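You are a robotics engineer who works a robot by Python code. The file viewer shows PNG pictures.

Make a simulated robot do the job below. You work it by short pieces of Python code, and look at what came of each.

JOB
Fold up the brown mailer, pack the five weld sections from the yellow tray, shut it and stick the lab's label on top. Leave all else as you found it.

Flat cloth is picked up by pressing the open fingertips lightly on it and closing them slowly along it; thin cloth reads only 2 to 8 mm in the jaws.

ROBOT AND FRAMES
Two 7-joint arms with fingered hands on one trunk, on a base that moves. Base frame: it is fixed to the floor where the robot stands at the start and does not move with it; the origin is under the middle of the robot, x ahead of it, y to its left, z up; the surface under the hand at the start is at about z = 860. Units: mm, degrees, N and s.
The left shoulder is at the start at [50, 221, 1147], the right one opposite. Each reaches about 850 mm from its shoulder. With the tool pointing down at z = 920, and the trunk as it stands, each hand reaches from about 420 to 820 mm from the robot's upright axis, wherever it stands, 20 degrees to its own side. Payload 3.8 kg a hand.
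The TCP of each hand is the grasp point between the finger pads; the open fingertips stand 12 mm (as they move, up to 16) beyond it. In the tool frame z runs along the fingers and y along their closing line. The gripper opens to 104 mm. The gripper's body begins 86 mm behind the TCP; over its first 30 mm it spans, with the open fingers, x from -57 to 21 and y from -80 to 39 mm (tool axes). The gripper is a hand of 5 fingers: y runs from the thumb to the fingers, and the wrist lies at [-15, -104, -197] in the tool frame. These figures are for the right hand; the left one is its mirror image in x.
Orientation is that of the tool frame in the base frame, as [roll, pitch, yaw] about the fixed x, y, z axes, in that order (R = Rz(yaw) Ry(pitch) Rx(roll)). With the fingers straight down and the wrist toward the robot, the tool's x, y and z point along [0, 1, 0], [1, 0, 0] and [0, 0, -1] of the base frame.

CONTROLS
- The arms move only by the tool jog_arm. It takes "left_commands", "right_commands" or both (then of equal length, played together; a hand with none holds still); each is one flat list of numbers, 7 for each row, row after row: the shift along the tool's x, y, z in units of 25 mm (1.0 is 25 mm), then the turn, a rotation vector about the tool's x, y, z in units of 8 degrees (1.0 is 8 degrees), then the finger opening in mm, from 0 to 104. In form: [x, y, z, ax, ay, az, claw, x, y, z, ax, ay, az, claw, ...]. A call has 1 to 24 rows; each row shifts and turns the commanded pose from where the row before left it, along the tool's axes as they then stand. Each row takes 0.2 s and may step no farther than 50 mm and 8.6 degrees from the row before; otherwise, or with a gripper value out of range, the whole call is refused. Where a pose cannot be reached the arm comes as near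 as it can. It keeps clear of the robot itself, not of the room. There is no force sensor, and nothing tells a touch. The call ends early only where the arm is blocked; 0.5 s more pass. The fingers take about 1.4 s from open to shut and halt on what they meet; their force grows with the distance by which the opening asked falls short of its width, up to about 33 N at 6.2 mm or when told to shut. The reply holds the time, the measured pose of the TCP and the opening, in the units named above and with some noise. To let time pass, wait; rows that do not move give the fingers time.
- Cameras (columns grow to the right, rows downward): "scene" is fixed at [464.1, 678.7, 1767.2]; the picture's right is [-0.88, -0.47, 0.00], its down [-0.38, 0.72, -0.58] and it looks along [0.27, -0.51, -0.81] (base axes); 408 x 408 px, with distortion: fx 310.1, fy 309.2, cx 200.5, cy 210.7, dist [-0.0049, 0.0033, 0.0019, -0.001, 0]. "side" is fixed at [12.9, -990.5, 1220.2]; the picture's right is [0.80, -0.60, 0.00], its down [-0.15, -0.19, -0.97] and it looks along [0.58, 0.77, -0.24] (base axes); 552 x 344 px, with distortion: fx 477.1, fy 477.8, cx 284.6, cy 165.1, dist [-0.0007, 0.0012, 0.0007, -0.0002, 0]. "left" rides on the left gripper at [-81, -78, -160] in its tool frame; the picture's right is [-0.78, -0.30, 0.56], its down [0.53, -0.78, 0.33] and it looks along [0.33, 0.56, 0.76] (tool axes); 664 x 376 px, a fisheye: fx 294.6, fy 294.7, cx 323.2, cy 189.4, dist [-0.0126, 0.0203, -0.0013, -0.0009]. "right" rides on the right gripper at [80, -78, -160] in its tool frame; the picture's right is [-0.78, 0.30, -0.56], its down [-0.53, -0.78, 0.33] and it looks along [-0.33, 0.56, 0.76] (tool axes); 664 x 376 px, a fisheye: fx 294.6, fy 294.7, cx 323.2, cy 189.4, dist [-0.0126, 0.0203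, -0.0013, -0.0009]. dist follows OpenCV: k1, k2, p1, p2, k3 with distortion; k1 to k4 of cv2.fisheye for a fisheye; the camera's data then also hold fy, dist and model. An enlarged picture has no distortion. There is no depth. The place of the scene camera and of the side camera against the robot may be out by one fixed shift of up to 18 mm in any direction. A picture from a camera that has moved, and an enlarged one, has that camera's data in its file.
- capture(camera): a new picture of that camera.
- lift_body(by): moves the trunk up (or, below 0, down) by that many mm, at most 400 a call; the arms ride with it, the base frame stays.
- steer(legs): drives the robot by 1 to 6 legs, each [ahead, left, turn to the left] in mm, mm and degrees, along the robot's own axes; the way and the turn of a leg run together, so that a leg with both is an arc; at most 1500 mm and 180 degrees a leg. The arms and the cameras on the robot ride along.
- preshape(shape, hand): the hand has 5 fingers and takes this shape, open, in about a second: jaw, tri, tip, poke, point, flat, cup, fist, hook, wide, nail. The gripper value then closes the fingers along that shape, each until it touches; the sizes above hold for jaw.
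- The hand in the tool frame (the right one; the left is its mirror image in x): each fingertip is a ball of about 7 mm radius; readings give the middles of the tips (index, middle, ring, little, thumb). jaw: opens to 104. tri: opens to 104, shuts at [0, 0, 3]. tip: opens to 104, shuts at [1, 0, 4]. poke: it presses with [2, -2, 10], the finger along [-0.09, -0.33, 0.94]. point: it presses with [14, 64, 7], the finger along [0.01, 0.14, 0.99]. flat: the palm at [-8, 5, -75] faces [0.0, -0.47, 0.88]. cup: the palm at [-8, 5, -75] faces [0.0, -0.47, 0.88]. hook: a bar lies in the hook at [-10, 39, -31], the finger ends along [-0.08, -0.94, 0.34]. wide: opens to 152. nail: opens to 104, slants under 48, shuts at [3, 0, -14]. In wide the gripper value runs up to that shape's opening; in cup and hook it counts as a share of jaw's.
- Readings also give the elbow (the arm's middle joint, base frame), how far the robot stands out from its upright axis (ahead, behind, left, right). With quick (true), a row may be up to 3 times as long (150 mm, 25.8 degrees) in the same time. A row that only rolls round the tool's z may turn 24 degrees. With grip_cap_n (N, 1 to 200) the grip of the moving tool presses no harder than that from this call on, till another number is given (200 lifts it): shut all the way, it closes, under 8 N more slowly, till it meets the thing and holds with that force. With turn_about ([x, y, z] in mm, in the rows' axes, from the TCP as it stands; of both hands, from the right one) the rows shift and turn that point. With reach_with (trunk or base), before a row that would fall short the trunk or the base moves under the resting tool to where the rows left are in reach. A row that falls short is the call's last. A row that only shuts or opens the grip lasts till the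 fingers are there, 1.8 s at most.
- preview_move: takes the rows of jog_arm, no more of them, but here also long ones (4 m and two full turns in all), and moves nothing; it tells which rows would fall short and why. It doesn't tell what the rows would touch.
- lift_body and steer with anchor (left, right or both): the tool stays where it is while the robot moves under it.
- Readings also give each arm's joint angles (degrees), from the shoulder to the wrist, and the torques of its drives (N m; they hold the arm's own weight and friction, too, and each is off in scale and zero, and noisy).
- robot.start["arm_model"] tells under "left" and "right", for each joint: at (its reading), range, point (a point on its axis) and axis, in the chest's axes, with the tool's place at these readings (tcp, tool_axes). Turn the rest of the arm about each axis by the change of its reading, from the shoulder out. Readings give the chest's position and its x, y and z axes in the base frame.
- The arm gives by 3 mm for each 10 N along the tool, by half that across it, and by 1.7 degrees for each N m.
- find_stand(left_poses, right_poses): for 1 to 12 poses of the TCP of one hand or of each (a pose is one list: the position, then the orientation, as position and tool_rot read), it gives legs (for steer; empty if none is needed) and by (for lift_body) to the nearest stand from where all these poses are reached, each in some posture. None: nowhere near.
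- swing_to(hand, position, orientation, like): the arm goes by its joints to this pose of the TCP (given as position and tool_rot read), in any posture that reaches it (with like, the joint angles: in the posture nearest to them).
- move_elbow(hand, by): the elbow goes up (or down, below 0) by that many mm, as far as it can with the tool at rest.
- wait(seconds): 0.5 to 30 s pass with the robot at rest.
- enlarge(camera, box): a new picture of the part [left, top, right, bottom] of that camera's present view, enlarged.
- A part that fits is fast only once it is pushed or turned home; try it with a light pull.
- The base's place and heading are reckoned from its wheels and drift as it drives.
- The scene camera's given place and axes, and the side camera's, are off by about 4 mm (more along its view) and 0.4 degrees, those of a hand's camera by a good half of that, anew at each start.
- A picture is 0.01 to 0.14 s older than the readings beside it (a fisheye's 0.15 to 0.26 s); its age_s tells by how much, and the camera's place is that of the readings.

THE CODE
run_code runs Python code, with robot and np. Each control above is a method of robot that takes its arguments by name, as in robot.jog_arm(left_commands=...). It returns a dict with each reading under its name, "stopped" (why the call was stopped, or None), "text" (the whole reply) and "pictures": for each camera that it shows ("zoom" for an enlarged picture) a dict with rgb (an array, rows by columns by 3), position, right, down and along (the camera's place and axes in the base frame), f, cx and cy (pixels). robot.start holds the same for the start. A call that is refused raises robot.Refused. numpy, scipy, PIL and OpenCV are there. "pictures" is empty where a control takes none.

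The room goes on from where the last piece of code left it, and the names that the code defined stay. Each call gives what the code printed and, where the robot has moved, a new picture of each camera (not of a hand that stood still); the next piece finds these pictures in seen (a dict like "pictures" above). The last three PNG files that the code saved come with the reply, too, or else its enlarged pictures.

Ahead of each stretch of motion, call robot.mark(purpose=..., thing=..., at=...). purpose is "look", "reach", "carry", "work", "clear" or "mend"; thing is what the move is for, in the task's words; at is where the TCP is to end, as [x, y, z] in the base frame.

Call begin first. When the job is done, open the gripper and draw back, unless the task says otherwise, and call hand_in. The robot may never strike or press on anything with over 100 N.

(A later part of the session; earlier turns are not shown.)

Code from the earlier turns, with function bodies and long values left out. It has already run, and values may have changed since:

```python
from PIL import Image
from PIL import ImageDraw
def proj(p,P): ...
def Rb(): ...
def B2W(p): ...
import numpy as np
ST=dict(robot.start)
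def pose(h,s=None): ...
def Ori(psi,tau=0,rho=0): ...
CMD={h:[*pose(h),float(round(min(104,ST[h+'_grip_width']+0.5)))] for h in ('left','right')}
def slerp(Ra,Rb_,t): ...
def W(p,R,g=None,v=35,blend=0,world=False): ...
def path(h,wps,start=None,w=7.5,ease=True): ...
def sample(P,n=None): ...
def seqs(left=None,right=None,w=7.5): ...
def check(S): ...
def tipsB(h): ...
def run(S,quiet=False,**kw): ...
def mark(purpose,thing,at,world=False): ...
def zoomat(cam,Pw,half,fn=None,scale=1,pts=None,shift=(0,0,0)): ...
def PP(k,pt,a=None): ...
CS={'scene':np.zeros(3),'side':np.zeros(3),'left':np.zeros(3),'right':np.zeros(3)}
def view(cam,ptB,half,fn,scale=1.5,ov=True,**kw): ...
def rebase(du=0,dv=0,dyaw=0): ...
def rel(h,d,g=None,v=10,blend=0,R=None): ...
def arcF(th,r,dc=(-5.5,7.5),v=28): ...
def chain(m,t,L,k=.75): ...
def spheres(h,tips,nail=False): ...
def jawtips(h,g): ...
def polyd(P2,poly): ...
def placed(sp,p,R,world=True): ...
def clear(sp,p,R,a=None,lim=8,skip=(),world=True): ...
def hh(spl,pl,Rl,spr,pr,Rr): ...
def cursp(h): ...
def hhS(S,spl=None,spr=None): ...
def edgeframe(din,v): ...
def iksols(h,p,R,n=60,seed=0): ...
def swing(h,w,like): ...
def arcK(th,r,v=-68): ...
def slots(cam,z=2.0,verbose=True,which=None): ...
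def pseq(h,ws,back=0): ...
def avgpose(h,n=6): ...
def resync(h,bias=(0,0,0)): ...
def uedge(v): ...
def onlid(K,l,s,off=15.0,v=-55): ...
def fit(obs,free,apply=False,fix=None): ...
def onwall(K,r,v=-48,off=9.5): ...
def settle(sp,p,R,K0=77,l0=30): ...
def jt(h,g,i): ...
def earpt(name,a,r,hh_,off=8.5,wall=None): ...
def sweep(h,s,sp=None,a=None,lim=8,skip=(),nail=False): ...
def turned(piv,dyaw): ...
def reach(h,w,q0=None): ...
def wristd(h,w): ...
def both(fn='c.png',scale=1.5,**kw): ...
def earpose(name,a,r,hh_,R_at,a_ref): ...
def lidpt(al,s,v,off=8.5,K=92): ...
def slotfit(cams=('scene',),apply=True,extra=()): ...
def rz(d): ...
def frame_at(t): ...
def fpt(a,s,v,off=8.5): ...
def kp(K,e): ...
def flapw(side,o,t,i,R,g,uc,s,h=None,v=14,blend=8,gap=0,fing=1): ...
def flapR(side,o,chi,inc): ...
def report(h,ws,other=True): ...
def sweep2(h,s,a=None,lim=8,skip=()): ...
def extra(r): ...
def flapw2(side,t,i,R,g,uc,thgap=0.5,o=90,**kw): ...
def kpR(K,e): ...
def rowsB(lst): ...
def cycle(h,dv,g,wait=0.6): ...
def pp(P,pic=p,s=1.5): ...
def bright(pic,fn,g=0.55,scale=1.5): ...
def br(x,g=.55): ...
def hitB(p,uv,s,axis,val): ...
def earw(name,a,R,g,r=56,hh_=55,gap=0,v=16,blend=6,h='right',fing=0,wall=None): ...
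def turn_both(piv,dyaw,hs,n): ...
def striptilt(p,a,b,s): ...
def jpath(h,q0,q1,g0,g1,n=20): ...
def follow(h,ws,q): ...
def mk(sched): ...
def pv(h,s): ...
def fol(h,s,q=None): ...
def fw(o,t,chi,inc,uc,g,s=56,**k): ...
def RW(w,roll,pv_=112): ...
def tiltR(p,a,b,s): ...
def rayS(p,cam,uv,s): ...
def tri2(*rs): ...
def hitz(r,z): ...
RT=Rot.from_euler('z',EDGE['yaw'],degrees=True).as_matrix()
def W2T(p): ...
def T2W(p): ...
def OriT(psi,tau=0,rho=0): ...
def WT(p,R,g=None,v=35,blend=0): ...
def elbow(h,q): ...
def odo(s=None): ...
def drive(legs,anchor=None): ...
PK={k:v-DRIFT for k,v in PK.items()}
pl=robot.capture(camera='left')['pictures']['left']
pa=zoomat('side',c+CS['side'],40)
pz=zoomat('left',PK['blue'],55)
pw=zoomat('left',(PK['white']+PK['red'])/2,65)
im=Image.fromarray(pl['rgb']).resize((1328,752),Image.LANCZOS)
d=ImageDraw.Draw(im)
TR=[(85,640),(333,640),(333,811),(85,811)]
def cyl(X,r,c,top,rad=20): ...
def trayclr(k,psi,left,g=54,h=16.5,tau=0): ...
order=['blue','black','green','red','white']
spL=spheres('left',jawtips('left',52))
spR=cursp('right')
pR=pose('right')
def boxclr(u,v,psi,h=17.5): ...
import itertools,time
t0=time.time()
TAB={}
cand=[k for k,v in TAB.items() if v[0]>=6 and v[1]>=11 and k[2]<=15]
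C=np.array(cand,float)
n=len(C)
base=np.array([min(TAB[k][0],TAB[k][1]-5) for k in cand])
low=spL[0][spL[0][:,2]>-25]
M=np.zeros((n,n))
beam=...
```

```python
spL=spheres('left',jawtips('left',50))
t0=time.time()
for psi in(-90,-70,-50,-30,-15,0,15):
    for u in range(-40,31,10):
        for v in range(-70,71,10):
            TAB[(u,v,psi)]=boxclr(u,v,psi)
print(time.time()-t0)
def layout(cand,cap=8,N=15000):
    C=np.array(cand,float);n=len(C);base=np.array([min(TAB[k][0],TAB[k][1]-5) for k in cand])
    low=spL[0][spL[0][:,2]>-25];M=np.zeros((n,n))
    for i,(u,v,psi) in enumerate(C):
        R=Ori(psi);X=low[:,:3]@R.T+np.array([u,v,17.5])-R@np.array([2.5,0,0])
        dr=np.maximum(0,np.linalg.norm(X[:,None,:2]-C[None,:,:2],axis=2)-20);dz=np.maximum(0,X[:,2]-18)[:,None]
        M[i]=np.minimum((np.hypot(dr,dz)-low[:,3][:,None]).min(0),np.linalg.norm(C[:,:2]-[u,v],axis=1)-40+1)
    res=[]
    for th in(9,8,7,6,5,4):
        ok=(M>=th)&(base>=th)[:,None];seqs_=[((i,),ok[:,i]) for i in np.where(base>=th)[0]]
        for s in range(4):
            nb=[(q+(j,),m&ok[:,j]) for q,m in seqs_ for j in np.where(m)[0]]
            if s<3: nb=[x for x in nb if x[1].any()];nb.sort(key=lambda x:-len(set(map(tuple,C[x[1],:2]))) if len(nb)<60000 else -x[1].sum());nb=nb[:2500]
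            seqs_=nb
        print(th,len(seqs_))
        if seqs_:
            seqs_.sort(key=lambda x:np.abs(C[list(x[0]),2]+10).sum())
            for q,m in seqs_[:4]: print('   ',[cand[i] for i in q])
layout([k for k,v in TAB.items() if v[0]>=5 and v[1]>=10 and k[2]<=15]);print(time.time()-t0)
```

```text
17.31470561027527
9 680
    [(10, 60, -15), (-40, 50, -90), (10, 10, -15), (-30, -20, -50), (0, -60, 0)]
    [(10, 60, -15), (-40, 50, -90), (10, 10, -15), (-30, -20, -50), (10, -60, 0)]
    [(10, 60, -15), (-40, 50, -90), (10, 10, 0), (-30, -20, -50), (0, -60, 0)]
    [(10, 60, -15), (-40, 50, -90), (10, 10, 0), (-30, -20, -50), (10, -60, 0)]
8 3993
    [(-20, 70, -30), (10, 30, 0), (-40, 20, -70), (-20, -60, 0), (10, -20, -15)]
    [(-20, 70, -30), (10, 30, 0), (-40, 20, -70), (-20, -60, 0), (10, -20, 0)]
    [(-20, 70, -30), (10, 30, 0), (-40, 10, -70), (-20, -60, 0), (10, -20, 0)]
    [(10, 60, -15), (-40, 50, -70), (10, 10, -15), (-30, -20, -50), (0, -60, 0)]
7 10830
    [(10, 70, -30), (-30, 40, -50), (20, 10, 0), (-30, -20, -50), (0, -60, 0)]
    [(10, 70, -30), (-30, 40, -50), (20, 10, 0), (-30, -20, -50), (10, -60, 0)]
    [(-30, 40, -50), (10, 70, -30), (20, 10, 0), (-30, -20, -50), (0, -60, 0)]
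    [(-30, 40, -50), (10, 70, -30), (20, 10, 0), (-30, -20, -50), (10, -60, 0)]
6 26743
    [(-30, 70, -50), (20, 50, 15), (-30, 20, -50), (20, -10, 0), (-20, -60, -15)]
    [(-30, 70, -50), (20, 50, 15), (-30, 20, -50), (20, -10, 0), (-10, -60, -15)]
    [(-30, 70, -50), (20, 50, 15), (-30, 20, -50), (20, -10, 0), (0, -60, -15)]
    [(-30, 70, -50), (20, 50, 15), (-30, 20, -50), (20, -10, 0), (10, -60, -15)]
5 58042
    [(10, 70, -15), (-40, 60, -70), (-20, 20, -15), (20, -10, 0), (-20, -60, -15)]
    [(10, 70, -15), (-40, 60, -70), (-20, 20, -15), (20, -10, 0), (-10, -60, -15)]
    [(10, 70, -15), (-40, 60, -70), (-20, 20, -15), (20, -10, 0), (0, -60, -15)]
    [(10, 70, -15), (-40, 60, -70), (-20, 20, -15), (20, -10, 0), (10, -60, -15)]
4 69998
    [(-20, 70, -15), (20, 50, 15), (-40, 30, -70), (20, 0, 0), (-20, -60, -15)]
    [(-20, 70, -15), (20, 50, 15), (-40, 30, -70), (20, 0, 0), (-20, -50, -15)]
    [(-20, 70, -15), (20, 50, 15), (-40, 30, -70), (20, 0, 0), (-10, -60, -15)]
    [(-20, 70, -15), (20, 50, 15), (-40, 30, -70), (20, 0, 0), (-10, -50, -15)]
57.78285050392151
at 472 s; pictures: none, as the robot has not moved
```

```python
def hitT(r,axis,val):
    o,d=r;o=W2T(o);d=d@RT;return o+d*(val-o[axis])/d[axis]
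print('rim bottom',hitT(rayS(pa,'side',(505,452),1.8),1,644).round(1),'rim top',hitT(rayS(pa,'side',(505,402),1.8),1,642).round(1))
for k,uv in dict(red=(503,346),white=(712,333),blue=(705,272),green=(253,354),black=(285,304)).items():
    t=W2T(PK[k]);print(k,t.round(1),hitT(rayS(pa,'side',uv,1.8),1,t[1]).round(1))
t=W2T(PK['green']);print('green foot',hitT(rayS(pa,'side',(255,425),1.8),1,t[1]-18.5).round(1))
PL=[(10,66,-28),(-31,39,-52),(17,9,-2),(-30,-20,-50),(2,-58,-4)]
for i,(u,v,psi) in enumerate(PL):
    R=Ori(psi);X=spL[0][:,:3]@R.T+np.array([u,v,17.5])-R@np.array([2.5,0,0])
    print((u,v,psi),boxclr(u,v,psi),[(round(float(cyl(X,spL[0][:,3],np.array(q[:2],float),18).min()),1),round(float(np.hypot(u-q[0],v-q[1])-40),1)) for q in PL[:i]])
```

```text
rim bottom [ 1.818e+02  6.440e+02 -6.000e-01] rim top [182.1 642.   13.3]
red [193.2 687.   20. ] [191.7 687.   18.7]
white [248.3 677.4  20. ] [246.5 677.4  19.2]
blue [267.2 760.5  20. ] [265.3 760.5  19.2]
green [130.3 704.8  20. ] [128.6 704.8  18.9]
black [150.5 766.5  20. ] [148.3 766.5  19.2]
green foot [124.8 686.3   3.5]
(10, 66, -28) (8.2, 130.6) []
(-31, 39, -52) (10.6, 89.5) [(10.6, 9.1)]
(17, 9, -2) (10.7, 41.1) [(21.9, 17.4), (7.0, 16.6)]
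(-30, -20, -50) (11.4, 31.6) [(60.7, 54.8), (14.0, 19.0), (10.2, 15.2)]
(2, -58, -4) (25.4, 17.1) [(65.2, 84.3), (65.1, 62.5), (14.6, 28.7), (10.7, 9.7)]
at 472 s; pictures: none, as the robot has not moved
```

```python
GH=dict(blue=4,black=0,green=43,red=47,white=2)
def gpose(k,h=19,g=56,v=25,blend=0):
    R=OriT(GH[k]);return W(np.r_[PK[k][:2],860+h]-R@np.array([2.5,0,0]),R,g,v,blend,world=True)
ws=[gpose('blue',45,v=30),gpose('blue',19,v=13)]
S=seqs(left=ws);print(pv('left',S['left']))
mark('reach','blue weld section',ws[-1]['p'],world=True)
r=run(S,grip_cap_n=12);extra(r)
print(W2T(pose('left')[0]))
p=zoomat('left',PK['blue'],90);bright(p,'a.png',g=1,scale=1.2)
p=zoomat('side',PK['blue']+CS['side'],25);bright(p,'b.png',g=1,scale=1.6)
```

```text
every row is in reach
t 474.4
left tcpB [-73.4 524.5  19.6] err [-0.9  1.8  0.6] rot 0.1 g 56.0 q [42, 78, -36, 86, 75, -51, 8]
   tips [[-37.6, 525.3, 16.1], [-40.2, 542.5, 15.6], [-43.9, 559.1, 19.5], [-45.1, 572.6, 31.9], [-108.9, 518.1, 17.3]]
[266.74184204 759.92995686  19.6       ]
at 474 s; pictures: scene, left, side, a.png, b.png
```

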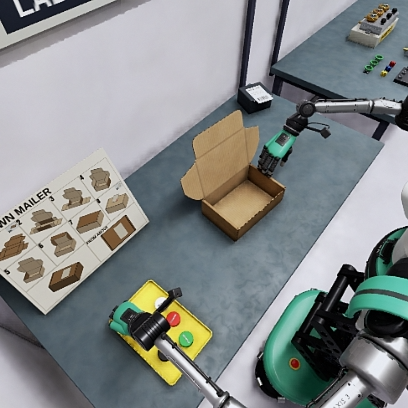

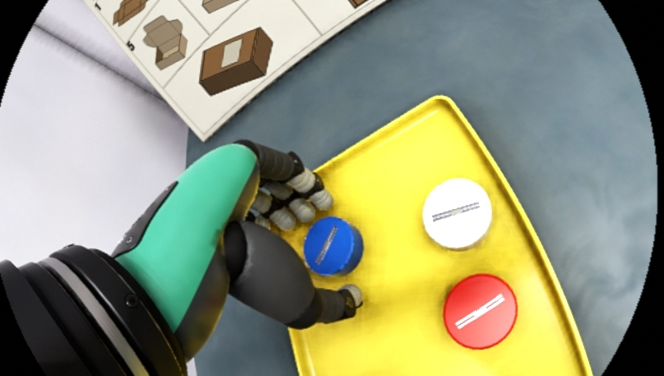

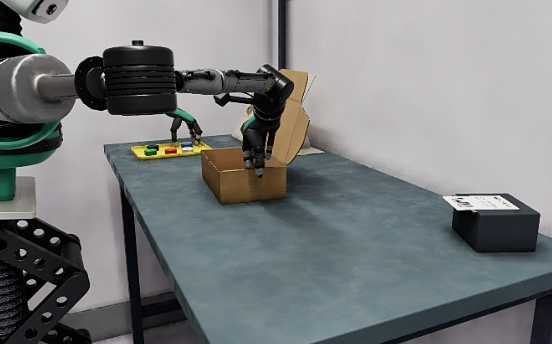

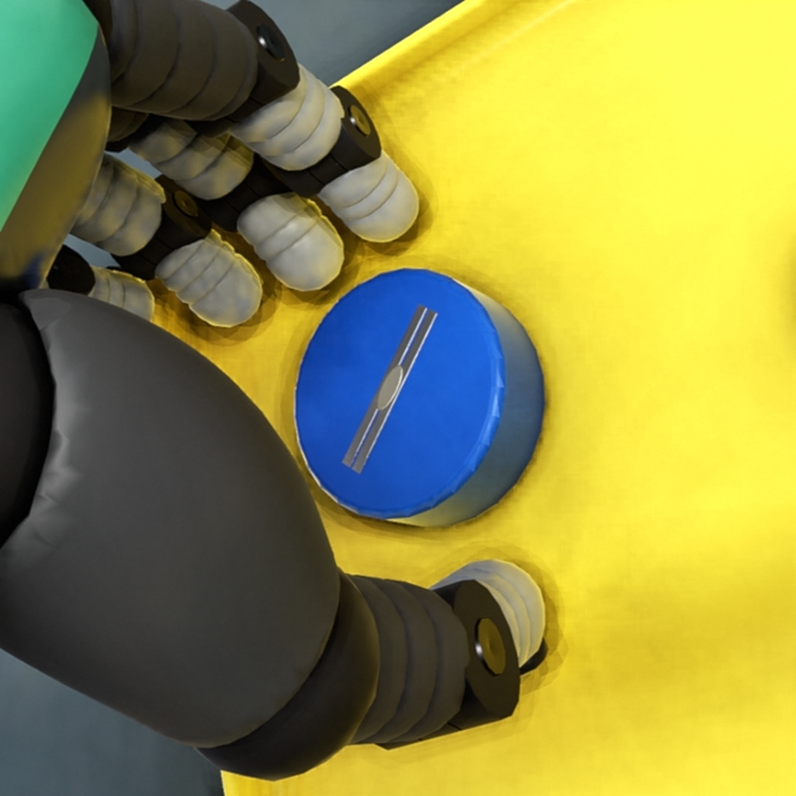

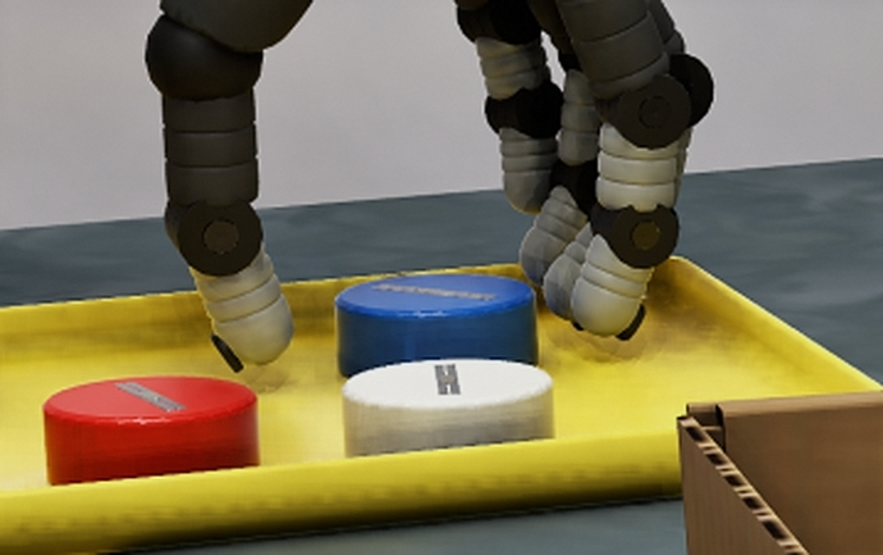

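```python
def ppose(i,h,g=None,v=25,blend=0):
    u,vv,psi=PL[i];R=Ori(psi);return W(np.array([u,vv,h])-R@np.array([2.5,0,0]),R,g,v,blend)
def carry_ws(k,i,hp):
    u,vv,psi=PL[i];g0=CMD['left'][2]
    up=gpose(k,120,g=g0,v=32,blend=55)
    return [gpose(k,32,g=g0,v=14),up,ppose(i,122,v=45,blend=22),ppose(i,hp+16,v=30),ppose(i,hp,v=9)]
def grab(k):
    mark('reach',k+' weld section',CMD['left'][0],world=True)
    r=run({'left':[(CMD['left'][0],CMD['left'][1],0.)]},quiet=True);extra(r)
    print('g',ST['left_grip_width'],ST['left_fingertips']);return 33<ST['left_grip_width']<43
def dry(S,g=40):
    s=[(p,R,g) for p,R,_ in S['left']];print(len(s),sweep2('left',s,lim=9,skip=('base',)),hhS({'left':s}),fol('left',s)[-1])
    check({'left':s})
S=seqs(left=carry_ws('blue',0,17));dry(S)
```

```text
20 {'table': (6.0, 19, 'mid3')} (132.4, 'idx1', 'ring2', 15) [62, 30, -56, 97, 50, -70, 17, 0]
left 20 rows: every row is in reach
at 474 s; pictures: scene, side
```

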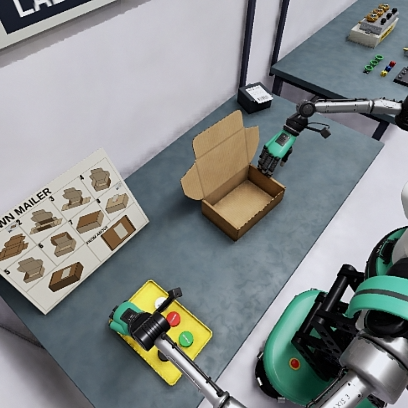

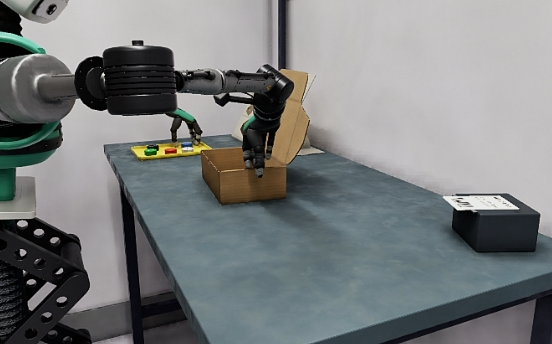

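```python
def carry_ws(k,i,hp):
    g0=CMD['left'][2];up=gpose(k,122,g=g0,v=32,blend=55);e=ppose(i,124,v=26,blend=22)
    d=up['p']-e['p'];f=55/np.linalg.norm(d);m=W(e['p']+d*f,slerp(e['R'],up['R'],f*.5),g0,45,world=True)
    return [gpose(k,32,g=g0,v=14),up,m,e,ppose(i,hp+16,v=30),ppose(i,hp,v=9)]
run({'left':[(CMD['left'][0]-[0,0,1.5],CMD['left'][1],49.)]},quiet=True)
if grab('blue'):
    ws=carry_ws('blue',0,16.8);S=seqs(left=ws)
    mark('carry','blue weld section',ws[-1]['p'],world=True)
    r=run(S);extra(r)
p=zoomat('left',B2W([*PL[0][:2],15]),90);bright(p,'a.png',g=.8,scale=1.2)
p=zoomat('right',B2W([*PL[0][:2],15]),45);bright(p,'b.png',g=.8,scale=1.2)
```

```text
g 34.9 [[-5.9, 23.4, 4.0], [11.1, 23.3, 4.1], [27.0, 19.0, 1.0], [42.7, 20.9, -12.1], [0.0, -25.8, 2.3]]
t 480.8
left tcpB [ 9.2 64.1 17.6] err [0.3 0.3 0.8] rot 0.1 g 31.4 q [62, 30, -56, 96, 50, -69, 17]
   tips [[26.4, 48.2, 13.0], [34.9, 63.0, 13.5], [37.0, 80.4, 16.5], [46.3, 93.3, 29.5], [-12.3, 75.0, 13.9]]
at 481 s; pictures: scene, left, side, a.png, b.png
```

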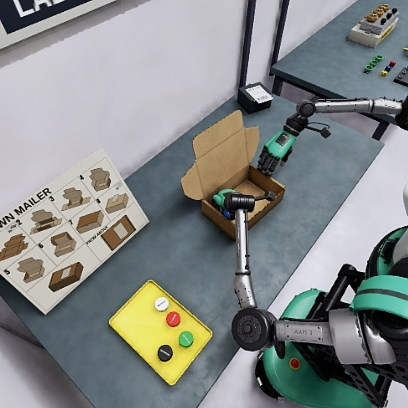

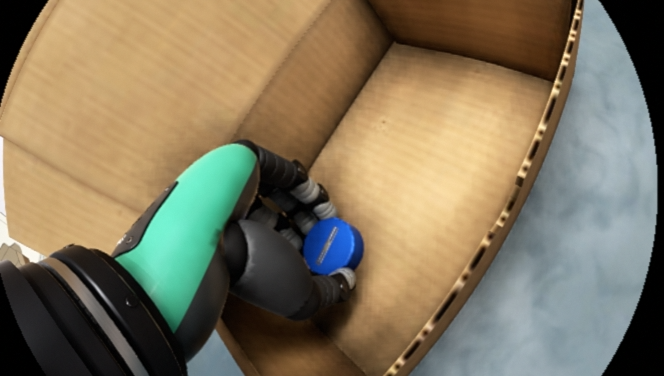

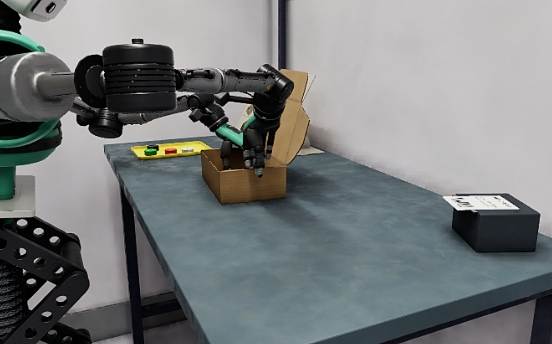

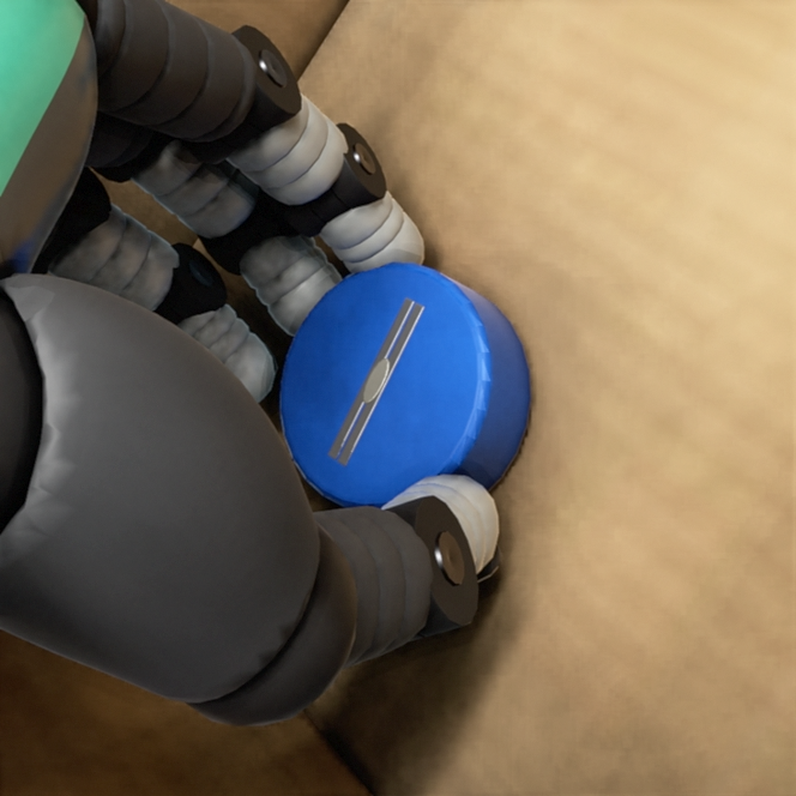

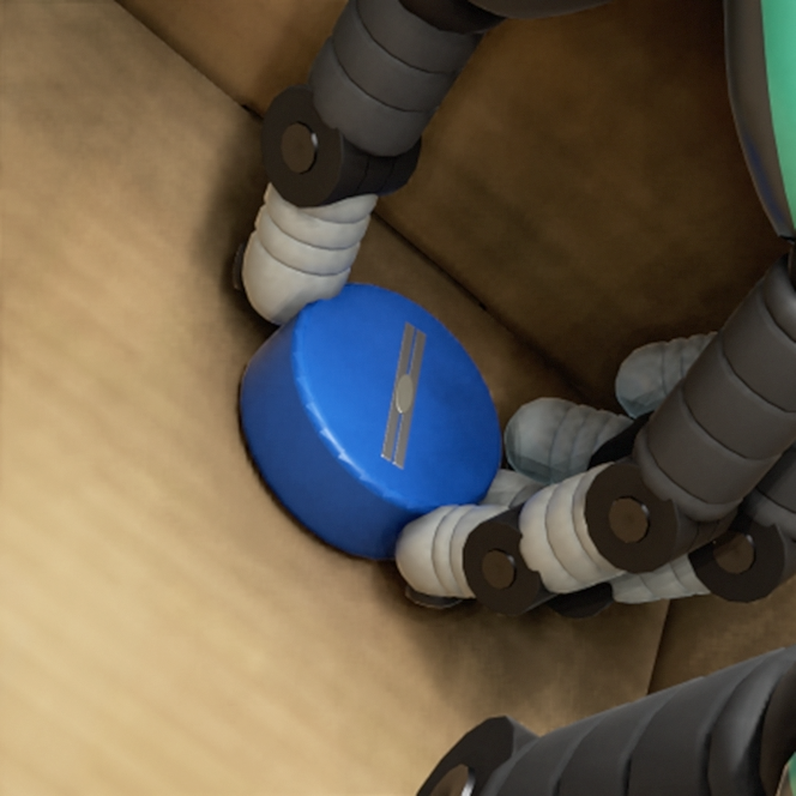

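```python
c=np.mean([PK[k] for k in('white','red','green','black')],0)
ps=zoomat('scene',c+CS['scene'],36);bright(ps,'a.png',g=1,scale=2)
for k in('white','red','green','black'): print(k,((proj(ps,PK[k]+[0,0,-.5]+CS['scene'])[0]+.5)*2).round())
```

```text
white [307. 141.]
red [440. 309.]
green [584. 537.]
black [345. 694.]
at 481 s; pictures: a.png
```

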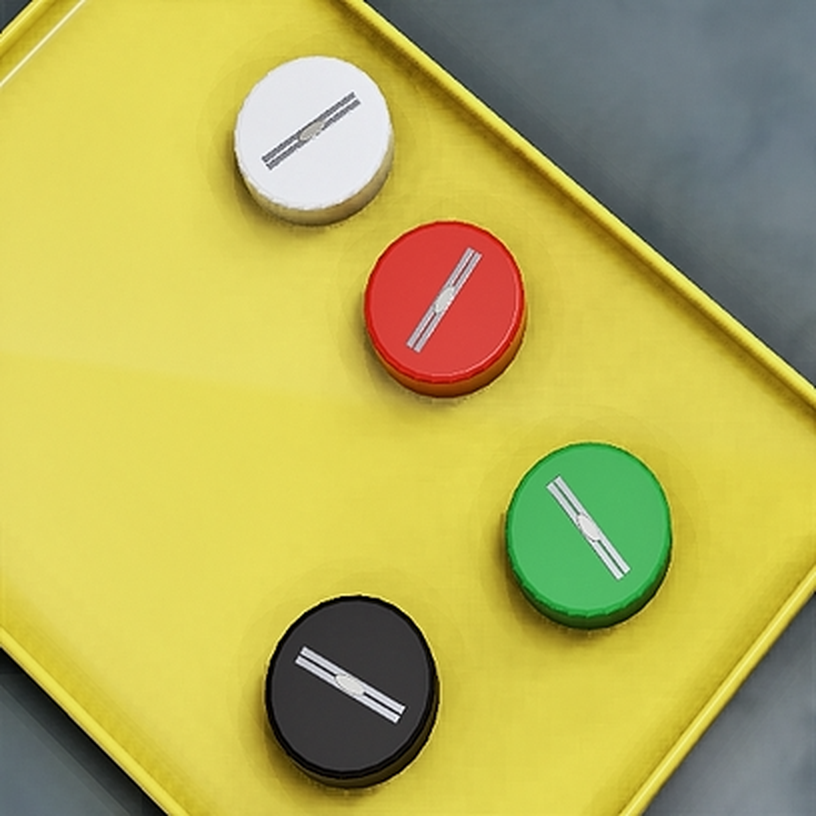

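```python
def back_ws(i,k):
    e=ppose(i,124,50,v=32,blend=22);up=gpose(k,112,g=56,v=45,blend=60)
    d=up['p']-e['p'];f=55/np.linalg.norm(d);m=W(e['p']+d*f,slerp(e['R'],up['R'],f*.5),51,36,world=True)
    return [ppose(i,34,49,v=16),e,m,up,gpose(k,36,v=28),gpose(k,17.8,v=11)]
def release(k):
    mark('clear',k+' weld section',CMD['left'][0],world=True)
    r=run({'left':[(CMD['left'][0],CMD['left'][1],49.)]},quiet=True);extra(r);print('open',ST['left_grip_width'])
def goto(i,k0,k):
    release(k0)
    ws=back_ws(i,k);S=seqs(left=ws);s=S['left'];sw=sweep2('left',s,lim=6,skip=('base',));hm=hhS(S);print(len(s),sw,hm)
    assert all(v[0]>3 for v in sw.values()) and hm[0]>8
    t=pv('left',s[:24]);print(t);assert 'every row' in t
    mark('reach',k+' weld section',ws[-1]['p'],world=True)
    r=run(S);extra(r)
    p=zoomat('left',PK[k],90);bright(p,'a.png',g=1,scale=1.0)
    p2=zoomat('side',PK[k]+CS['side'],25);bright(p2,'b.png',g=1,scale=1.4);return p
pg=goto(0,'blue','black')
```

```text
open 46.3
20 {'table': (6.8, 19, 'mid3')} (133.4, 'idx1', 'ring2', 2)
every row is in reach
t 486.6
left tcpB [-186.8  515.1   19.3] err [2.5 0.7 1.5] rot 0.2 g 54.2 q [42, 107, -57, 107, 97, -28, 2]
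   tips [[-152.8, 512.6, 14.8], [-154.4, 530.9, 14.4], [-154.6, 546.9, 18.6], [-155.3, 562.4, 31.3], [-222.6, 511.2, 16.1]]
at 487 s; pictures: scene, left, side, a.png, b.png
```

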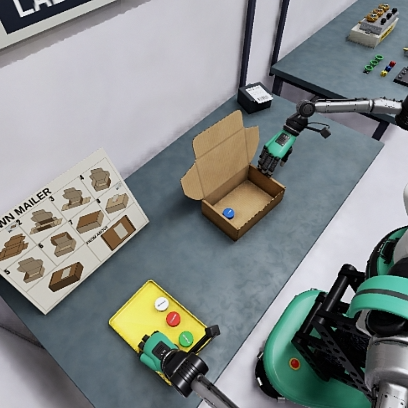

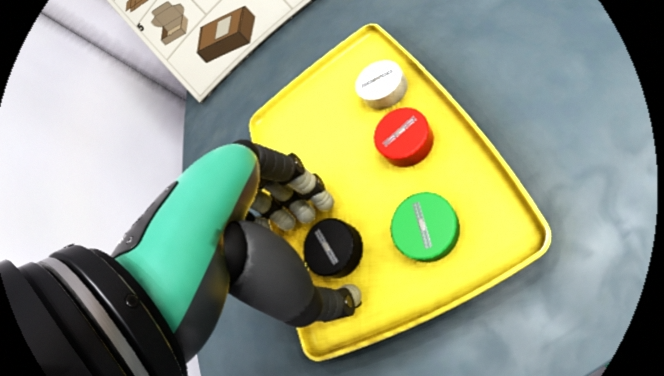

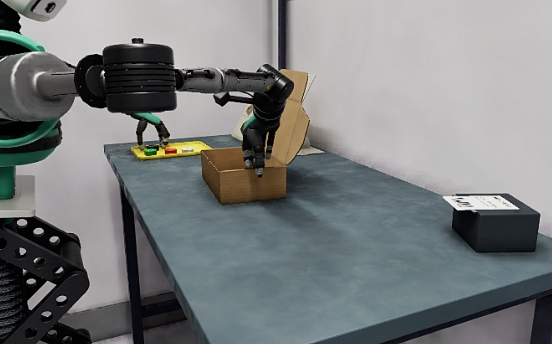

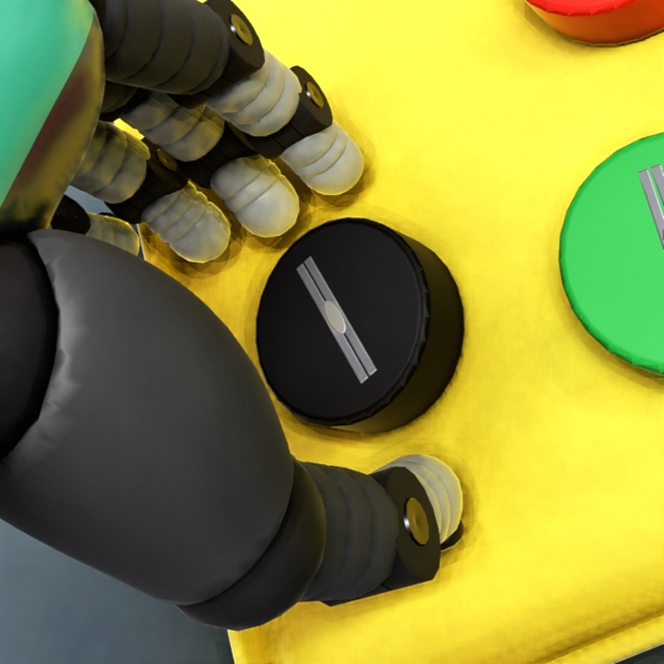

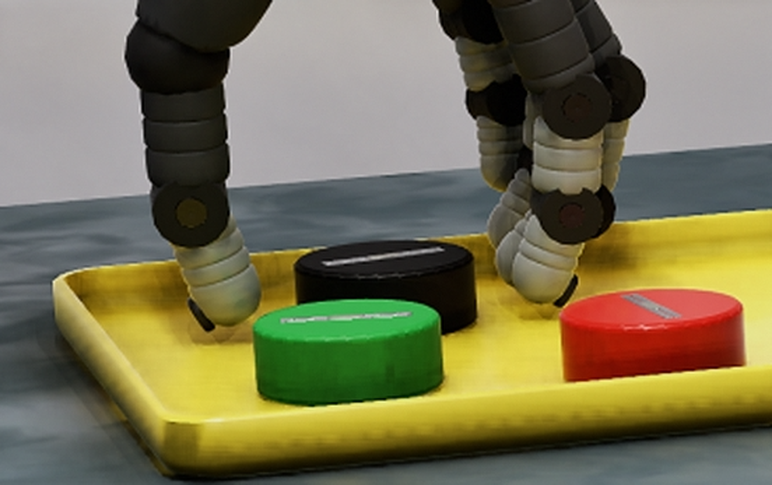

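```python
def take(k,i,hp=16.8):
    s=[(p,R,40) for p,R,_ in seqs(left=carry_ws(k,i,hp))['left']]
    sw=sweep2('left',s,lim=7,skip=('base',));hm=hhS({'left':s});t=pv('left',s[:24]);print(len(s),sw,hm,t,fol('left',s)[-1])
    assert all(v[0]>3 for v in sw.values()) and hm[0]>8 and 'every row' in t
    mark('reach',k+' weld section',CMD['left'][0],world=True)
    r=run({'left':[(CMD['left'][0],CMD['left'][1],0.)]},quiet=True);extra(r);print('g',ST['left_grip_width'])
    assert 29<ST['left_grip_width']<43
    ws=carry_ws(k,i,hp);mark('carry',k+' weld section',ws[-1]['p'],world=True)
    r=run(seqs(left=ws));extra(r)
    p=zoomat('left',B2W([*PL[i][:2],15]),110);bright(p,'a.png',g=.8,scale=1.0)
    p=zoomat('right',B2W([*PL[i][:2],15]),55);bright(p,'b.png',g=.8,scale=1.0)
take('black',1)
```

```text
21 {'table': (5.8, 20, 'mid3')} (91.7, 'idx1', 'idx1', 16) every row is in reach [59, 30, -54, 98, 63, -69, -8, 0]
g 32.0
t 492.4
left tcpB [-32.7  40.4  17.8] err [0.2 2.9 1. ] rot 0.1 g 28.8 q [60, 32, -55, 98, 65, -68, -8]
   tips [[-25.7, 19.6, 13.5], [-10.8, 30.3, 13.3], [-1.2, 45.9, 16.9], [10.9, 52.4, 29.3], [-49.1, 60.5, 14.2]]
at 492 s; pictures: scene, left, side, a.png, b.png
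```

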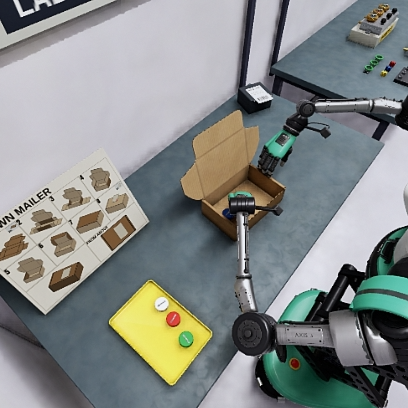

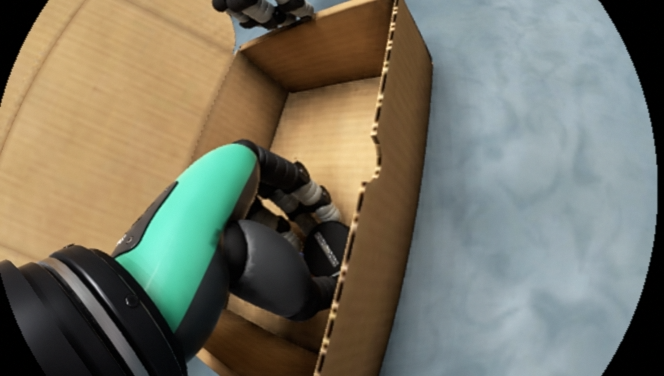

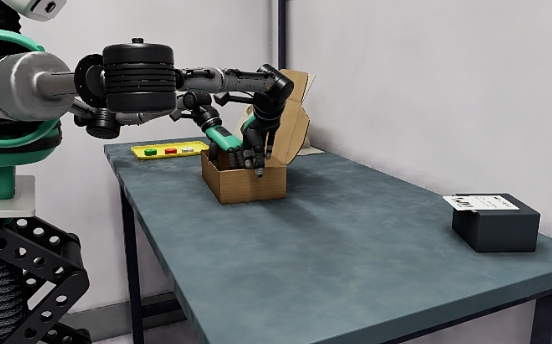

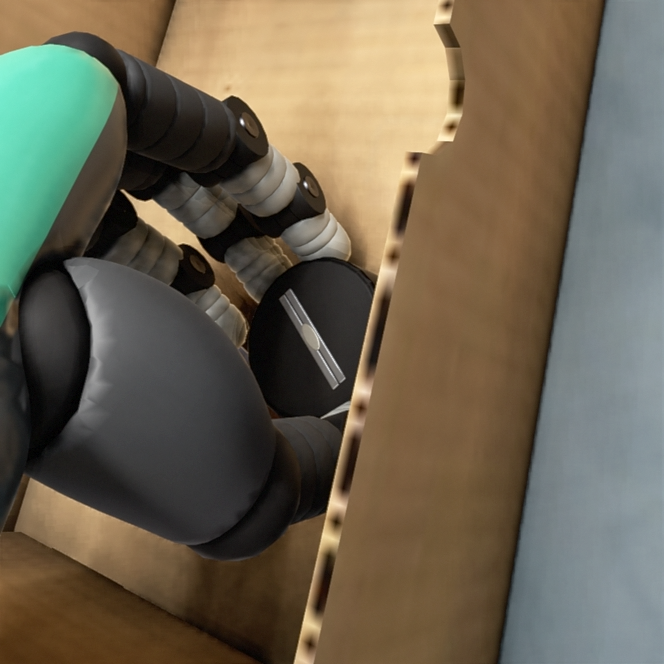

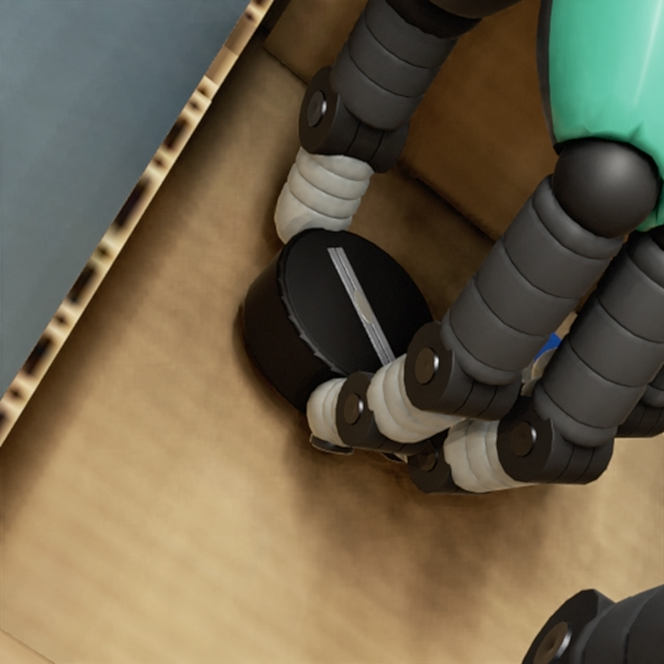

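```python
def goto(i,k0,k):
    ws=back_ws(i,k);st=[CMD['left'][0],CMD['left'][1],49.];s=sample(path('left',ws,start=st));S={'left':s}
    sw=sweep2('left',s,lim=6,skip=('base',));hm=hhS(S);t=pv('left',s[:24]);print(len(s),sw,hm,t,fol('left',s)[-1])
    assert all(v[0]>3 for v in sw.values()) and hm[0]>8 and 'every row' in t
    release(k0)
    mark('reach',k+' weld section',ws[-1]['p'],world=True)
    r=run(S);extra(r)
    p=zoomat('left',PK[k],90);bright(p,'a.png',g=1,scale=1.0)
    p2=zoomat('side',PK[k]+CS['side'],25);bright(p2,'b.png',g=1,scale=1.4);return p
pg=goto(1,'black','green')
```

```text
23 {'table': (6.8, 22, 'mid3')} (95.4, 'idx1', 'idx2', 2) every row is in reach [38, 103, -48, 127, 48, -62, 88, 0]
open 49.1
t 499.0
left tcpB [-199.8  452.3   18.5] err [0.3 0.8 0.7] rot 0.4 g 54.9 q [39, 102, -50, 127, 48, -62, 88]
   tips [[-174.1, 474.6, 14.3], [-185.7, 484.7, 14.7], [-199.1, 498.3, 17.3], [-207.8, 508.1, 30.5], [-223.3, 426.3, 15.5]]
at 499 s; pictures: scene, left, side, a.png, b.png
```

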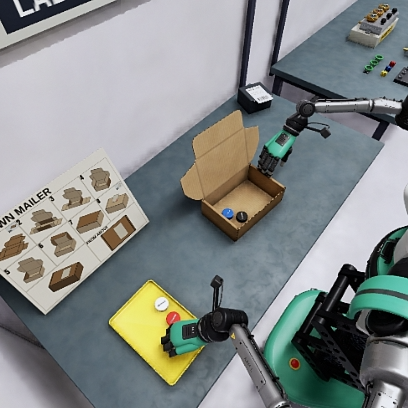

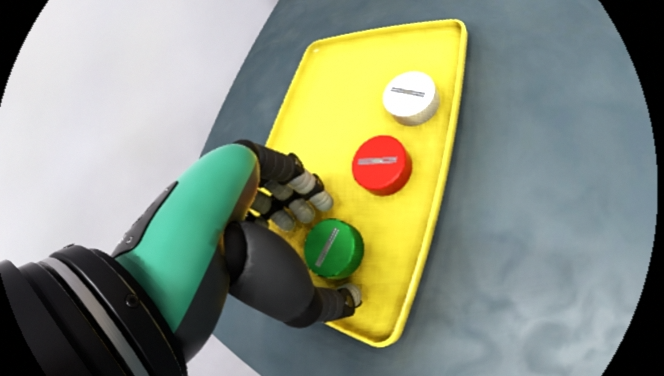

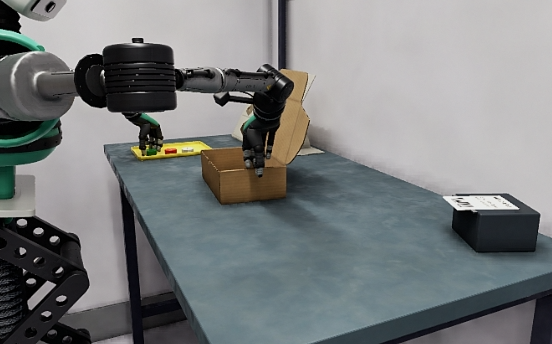

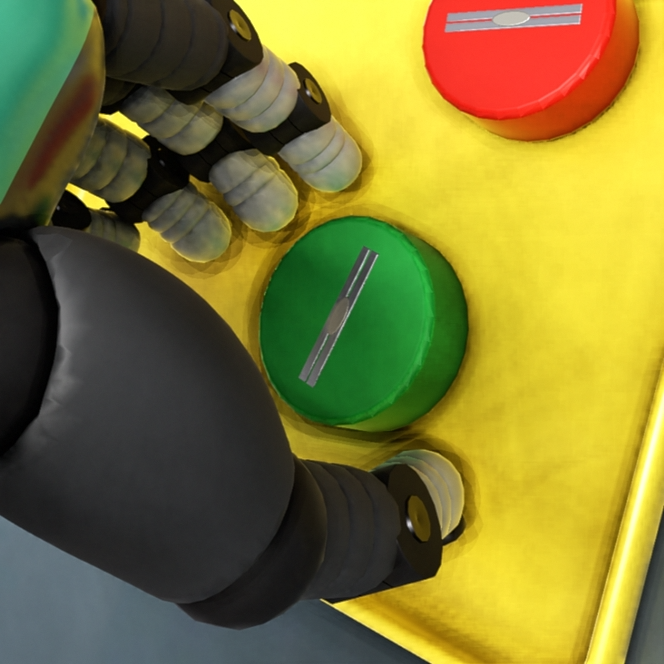

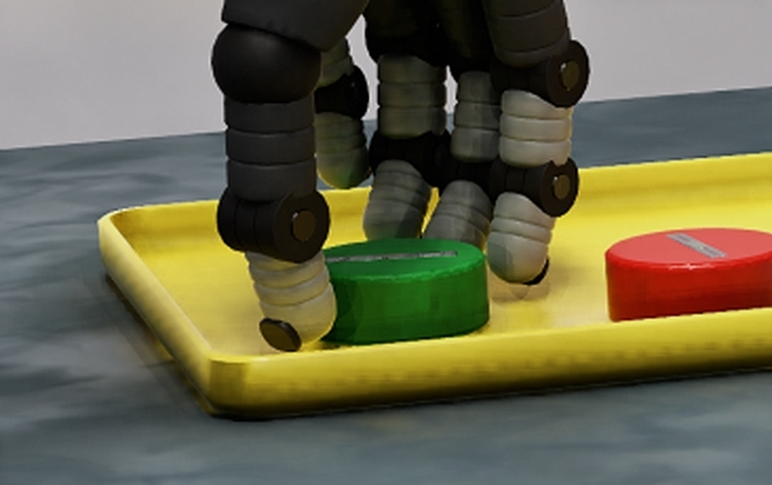

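```python
take('green',2)
```

```text
21 {'table': (5.8, 20, 'mid3')} (43.0, 'cam', 'palm', 20) every row is in reach [65, 17, -63, 92, 29, -82, 51, 0]
g 31.8
t 505.0
left tcpB [18.   7.2 18.7] err [1.1 0.7 1.9] rot 0.5 g 28.6 q [66, 18, -63, 93, 30, -82, 52]
   tips [[39.6, 0.9, 14.2], [39.5, 17.4, 14.6], [34.1, 35.2, 17.3], [36.7, 50.0, 30.2], [-8.2, 7.0, 15.6]]
at 505 s; pictures: scene, left, side, a.png, b.png
```

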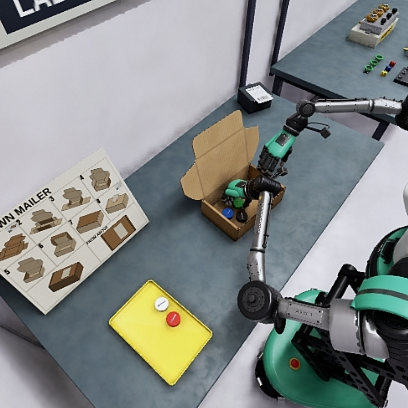

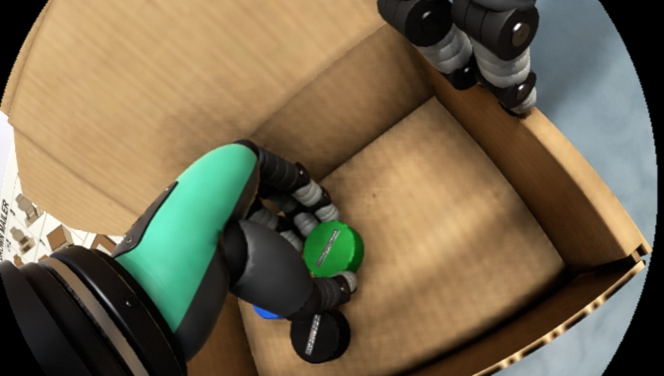

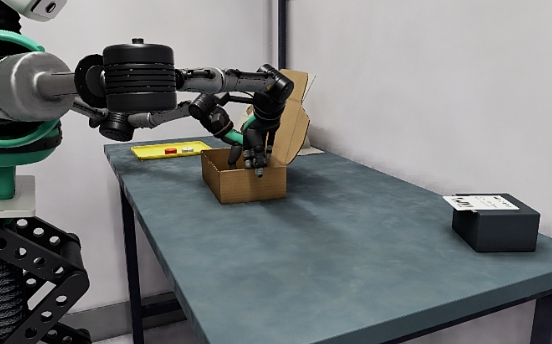

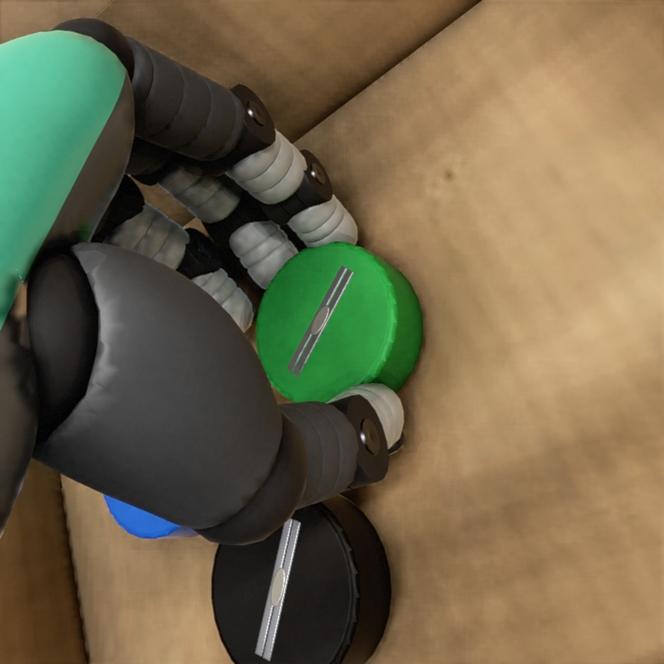

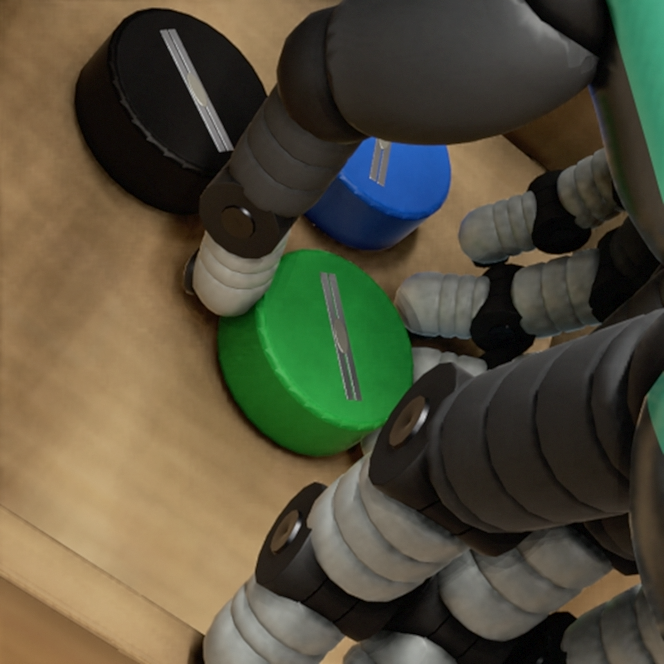

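```python
pg=goto(2,'green','red')
```

```text
20 {'table': (6.8, 19, 'mid3')} (44.6, 'cam', 'palm', 0) every row is in reach [34, 81, -35, 116, 43, -79, 82, 0]
open 49.0
t 511.0
left tcpB [-134.6  442.4   18.3] err [0.9 0.6 0.5] rot 0.2 g 54.4 q [36, 82, -37, 116, 43, -78, 82]
   tips [[-109.6, 466.1, 14.0], [-122.9, 477.7, 13.9], [-136.6, 487.1, 17.2], [-147.7, 498.0, 30.5], [-154.8, 413.7, 15.3]]
at 511 s; pictures: scene, left, side, a.png, b.png
```

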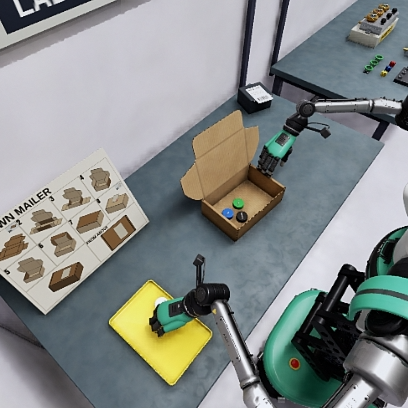

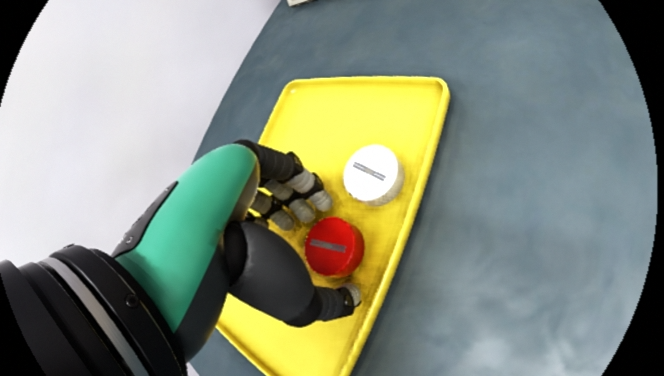

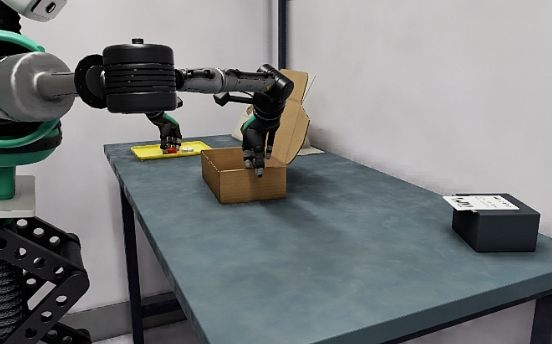

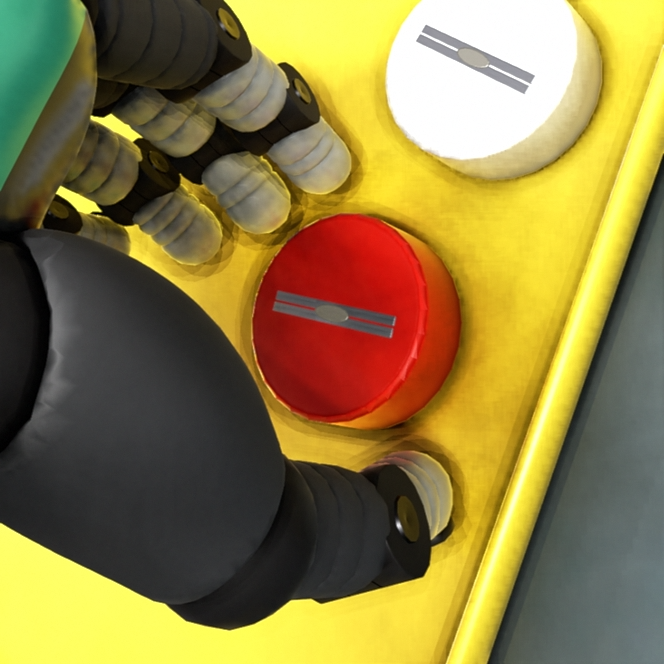

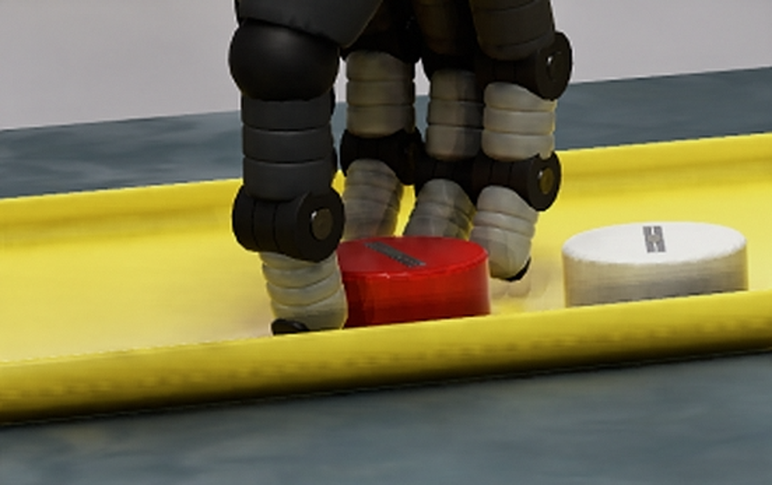

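```python
take('red',3,hp=16.2)
```

```text
24 {'table': (5.2, 23, 'mid3')} (32.7, 'idx1', 'idx1', 19) every row is in reach [62, 23, -58, 96, 57, -70, 1, 0]
g 34.6
t 517.6
left tcpB [-31.8 -21.4  18.8] err [0.1 0.2 2.6] rot 0.4 g 33.6 q [62, 23, -58, 97, 57, -70, 1]
   tips [[-20.7, -43.3, 14.1], [-8.5, -32.1, 14.4], [1.5, -16.1, 18.1], [12.6, -9.4, 31.0], [-47.7, -1.9, 16.4]]
at 518 s; pictures: scene, left, side, a.png, b.png
```

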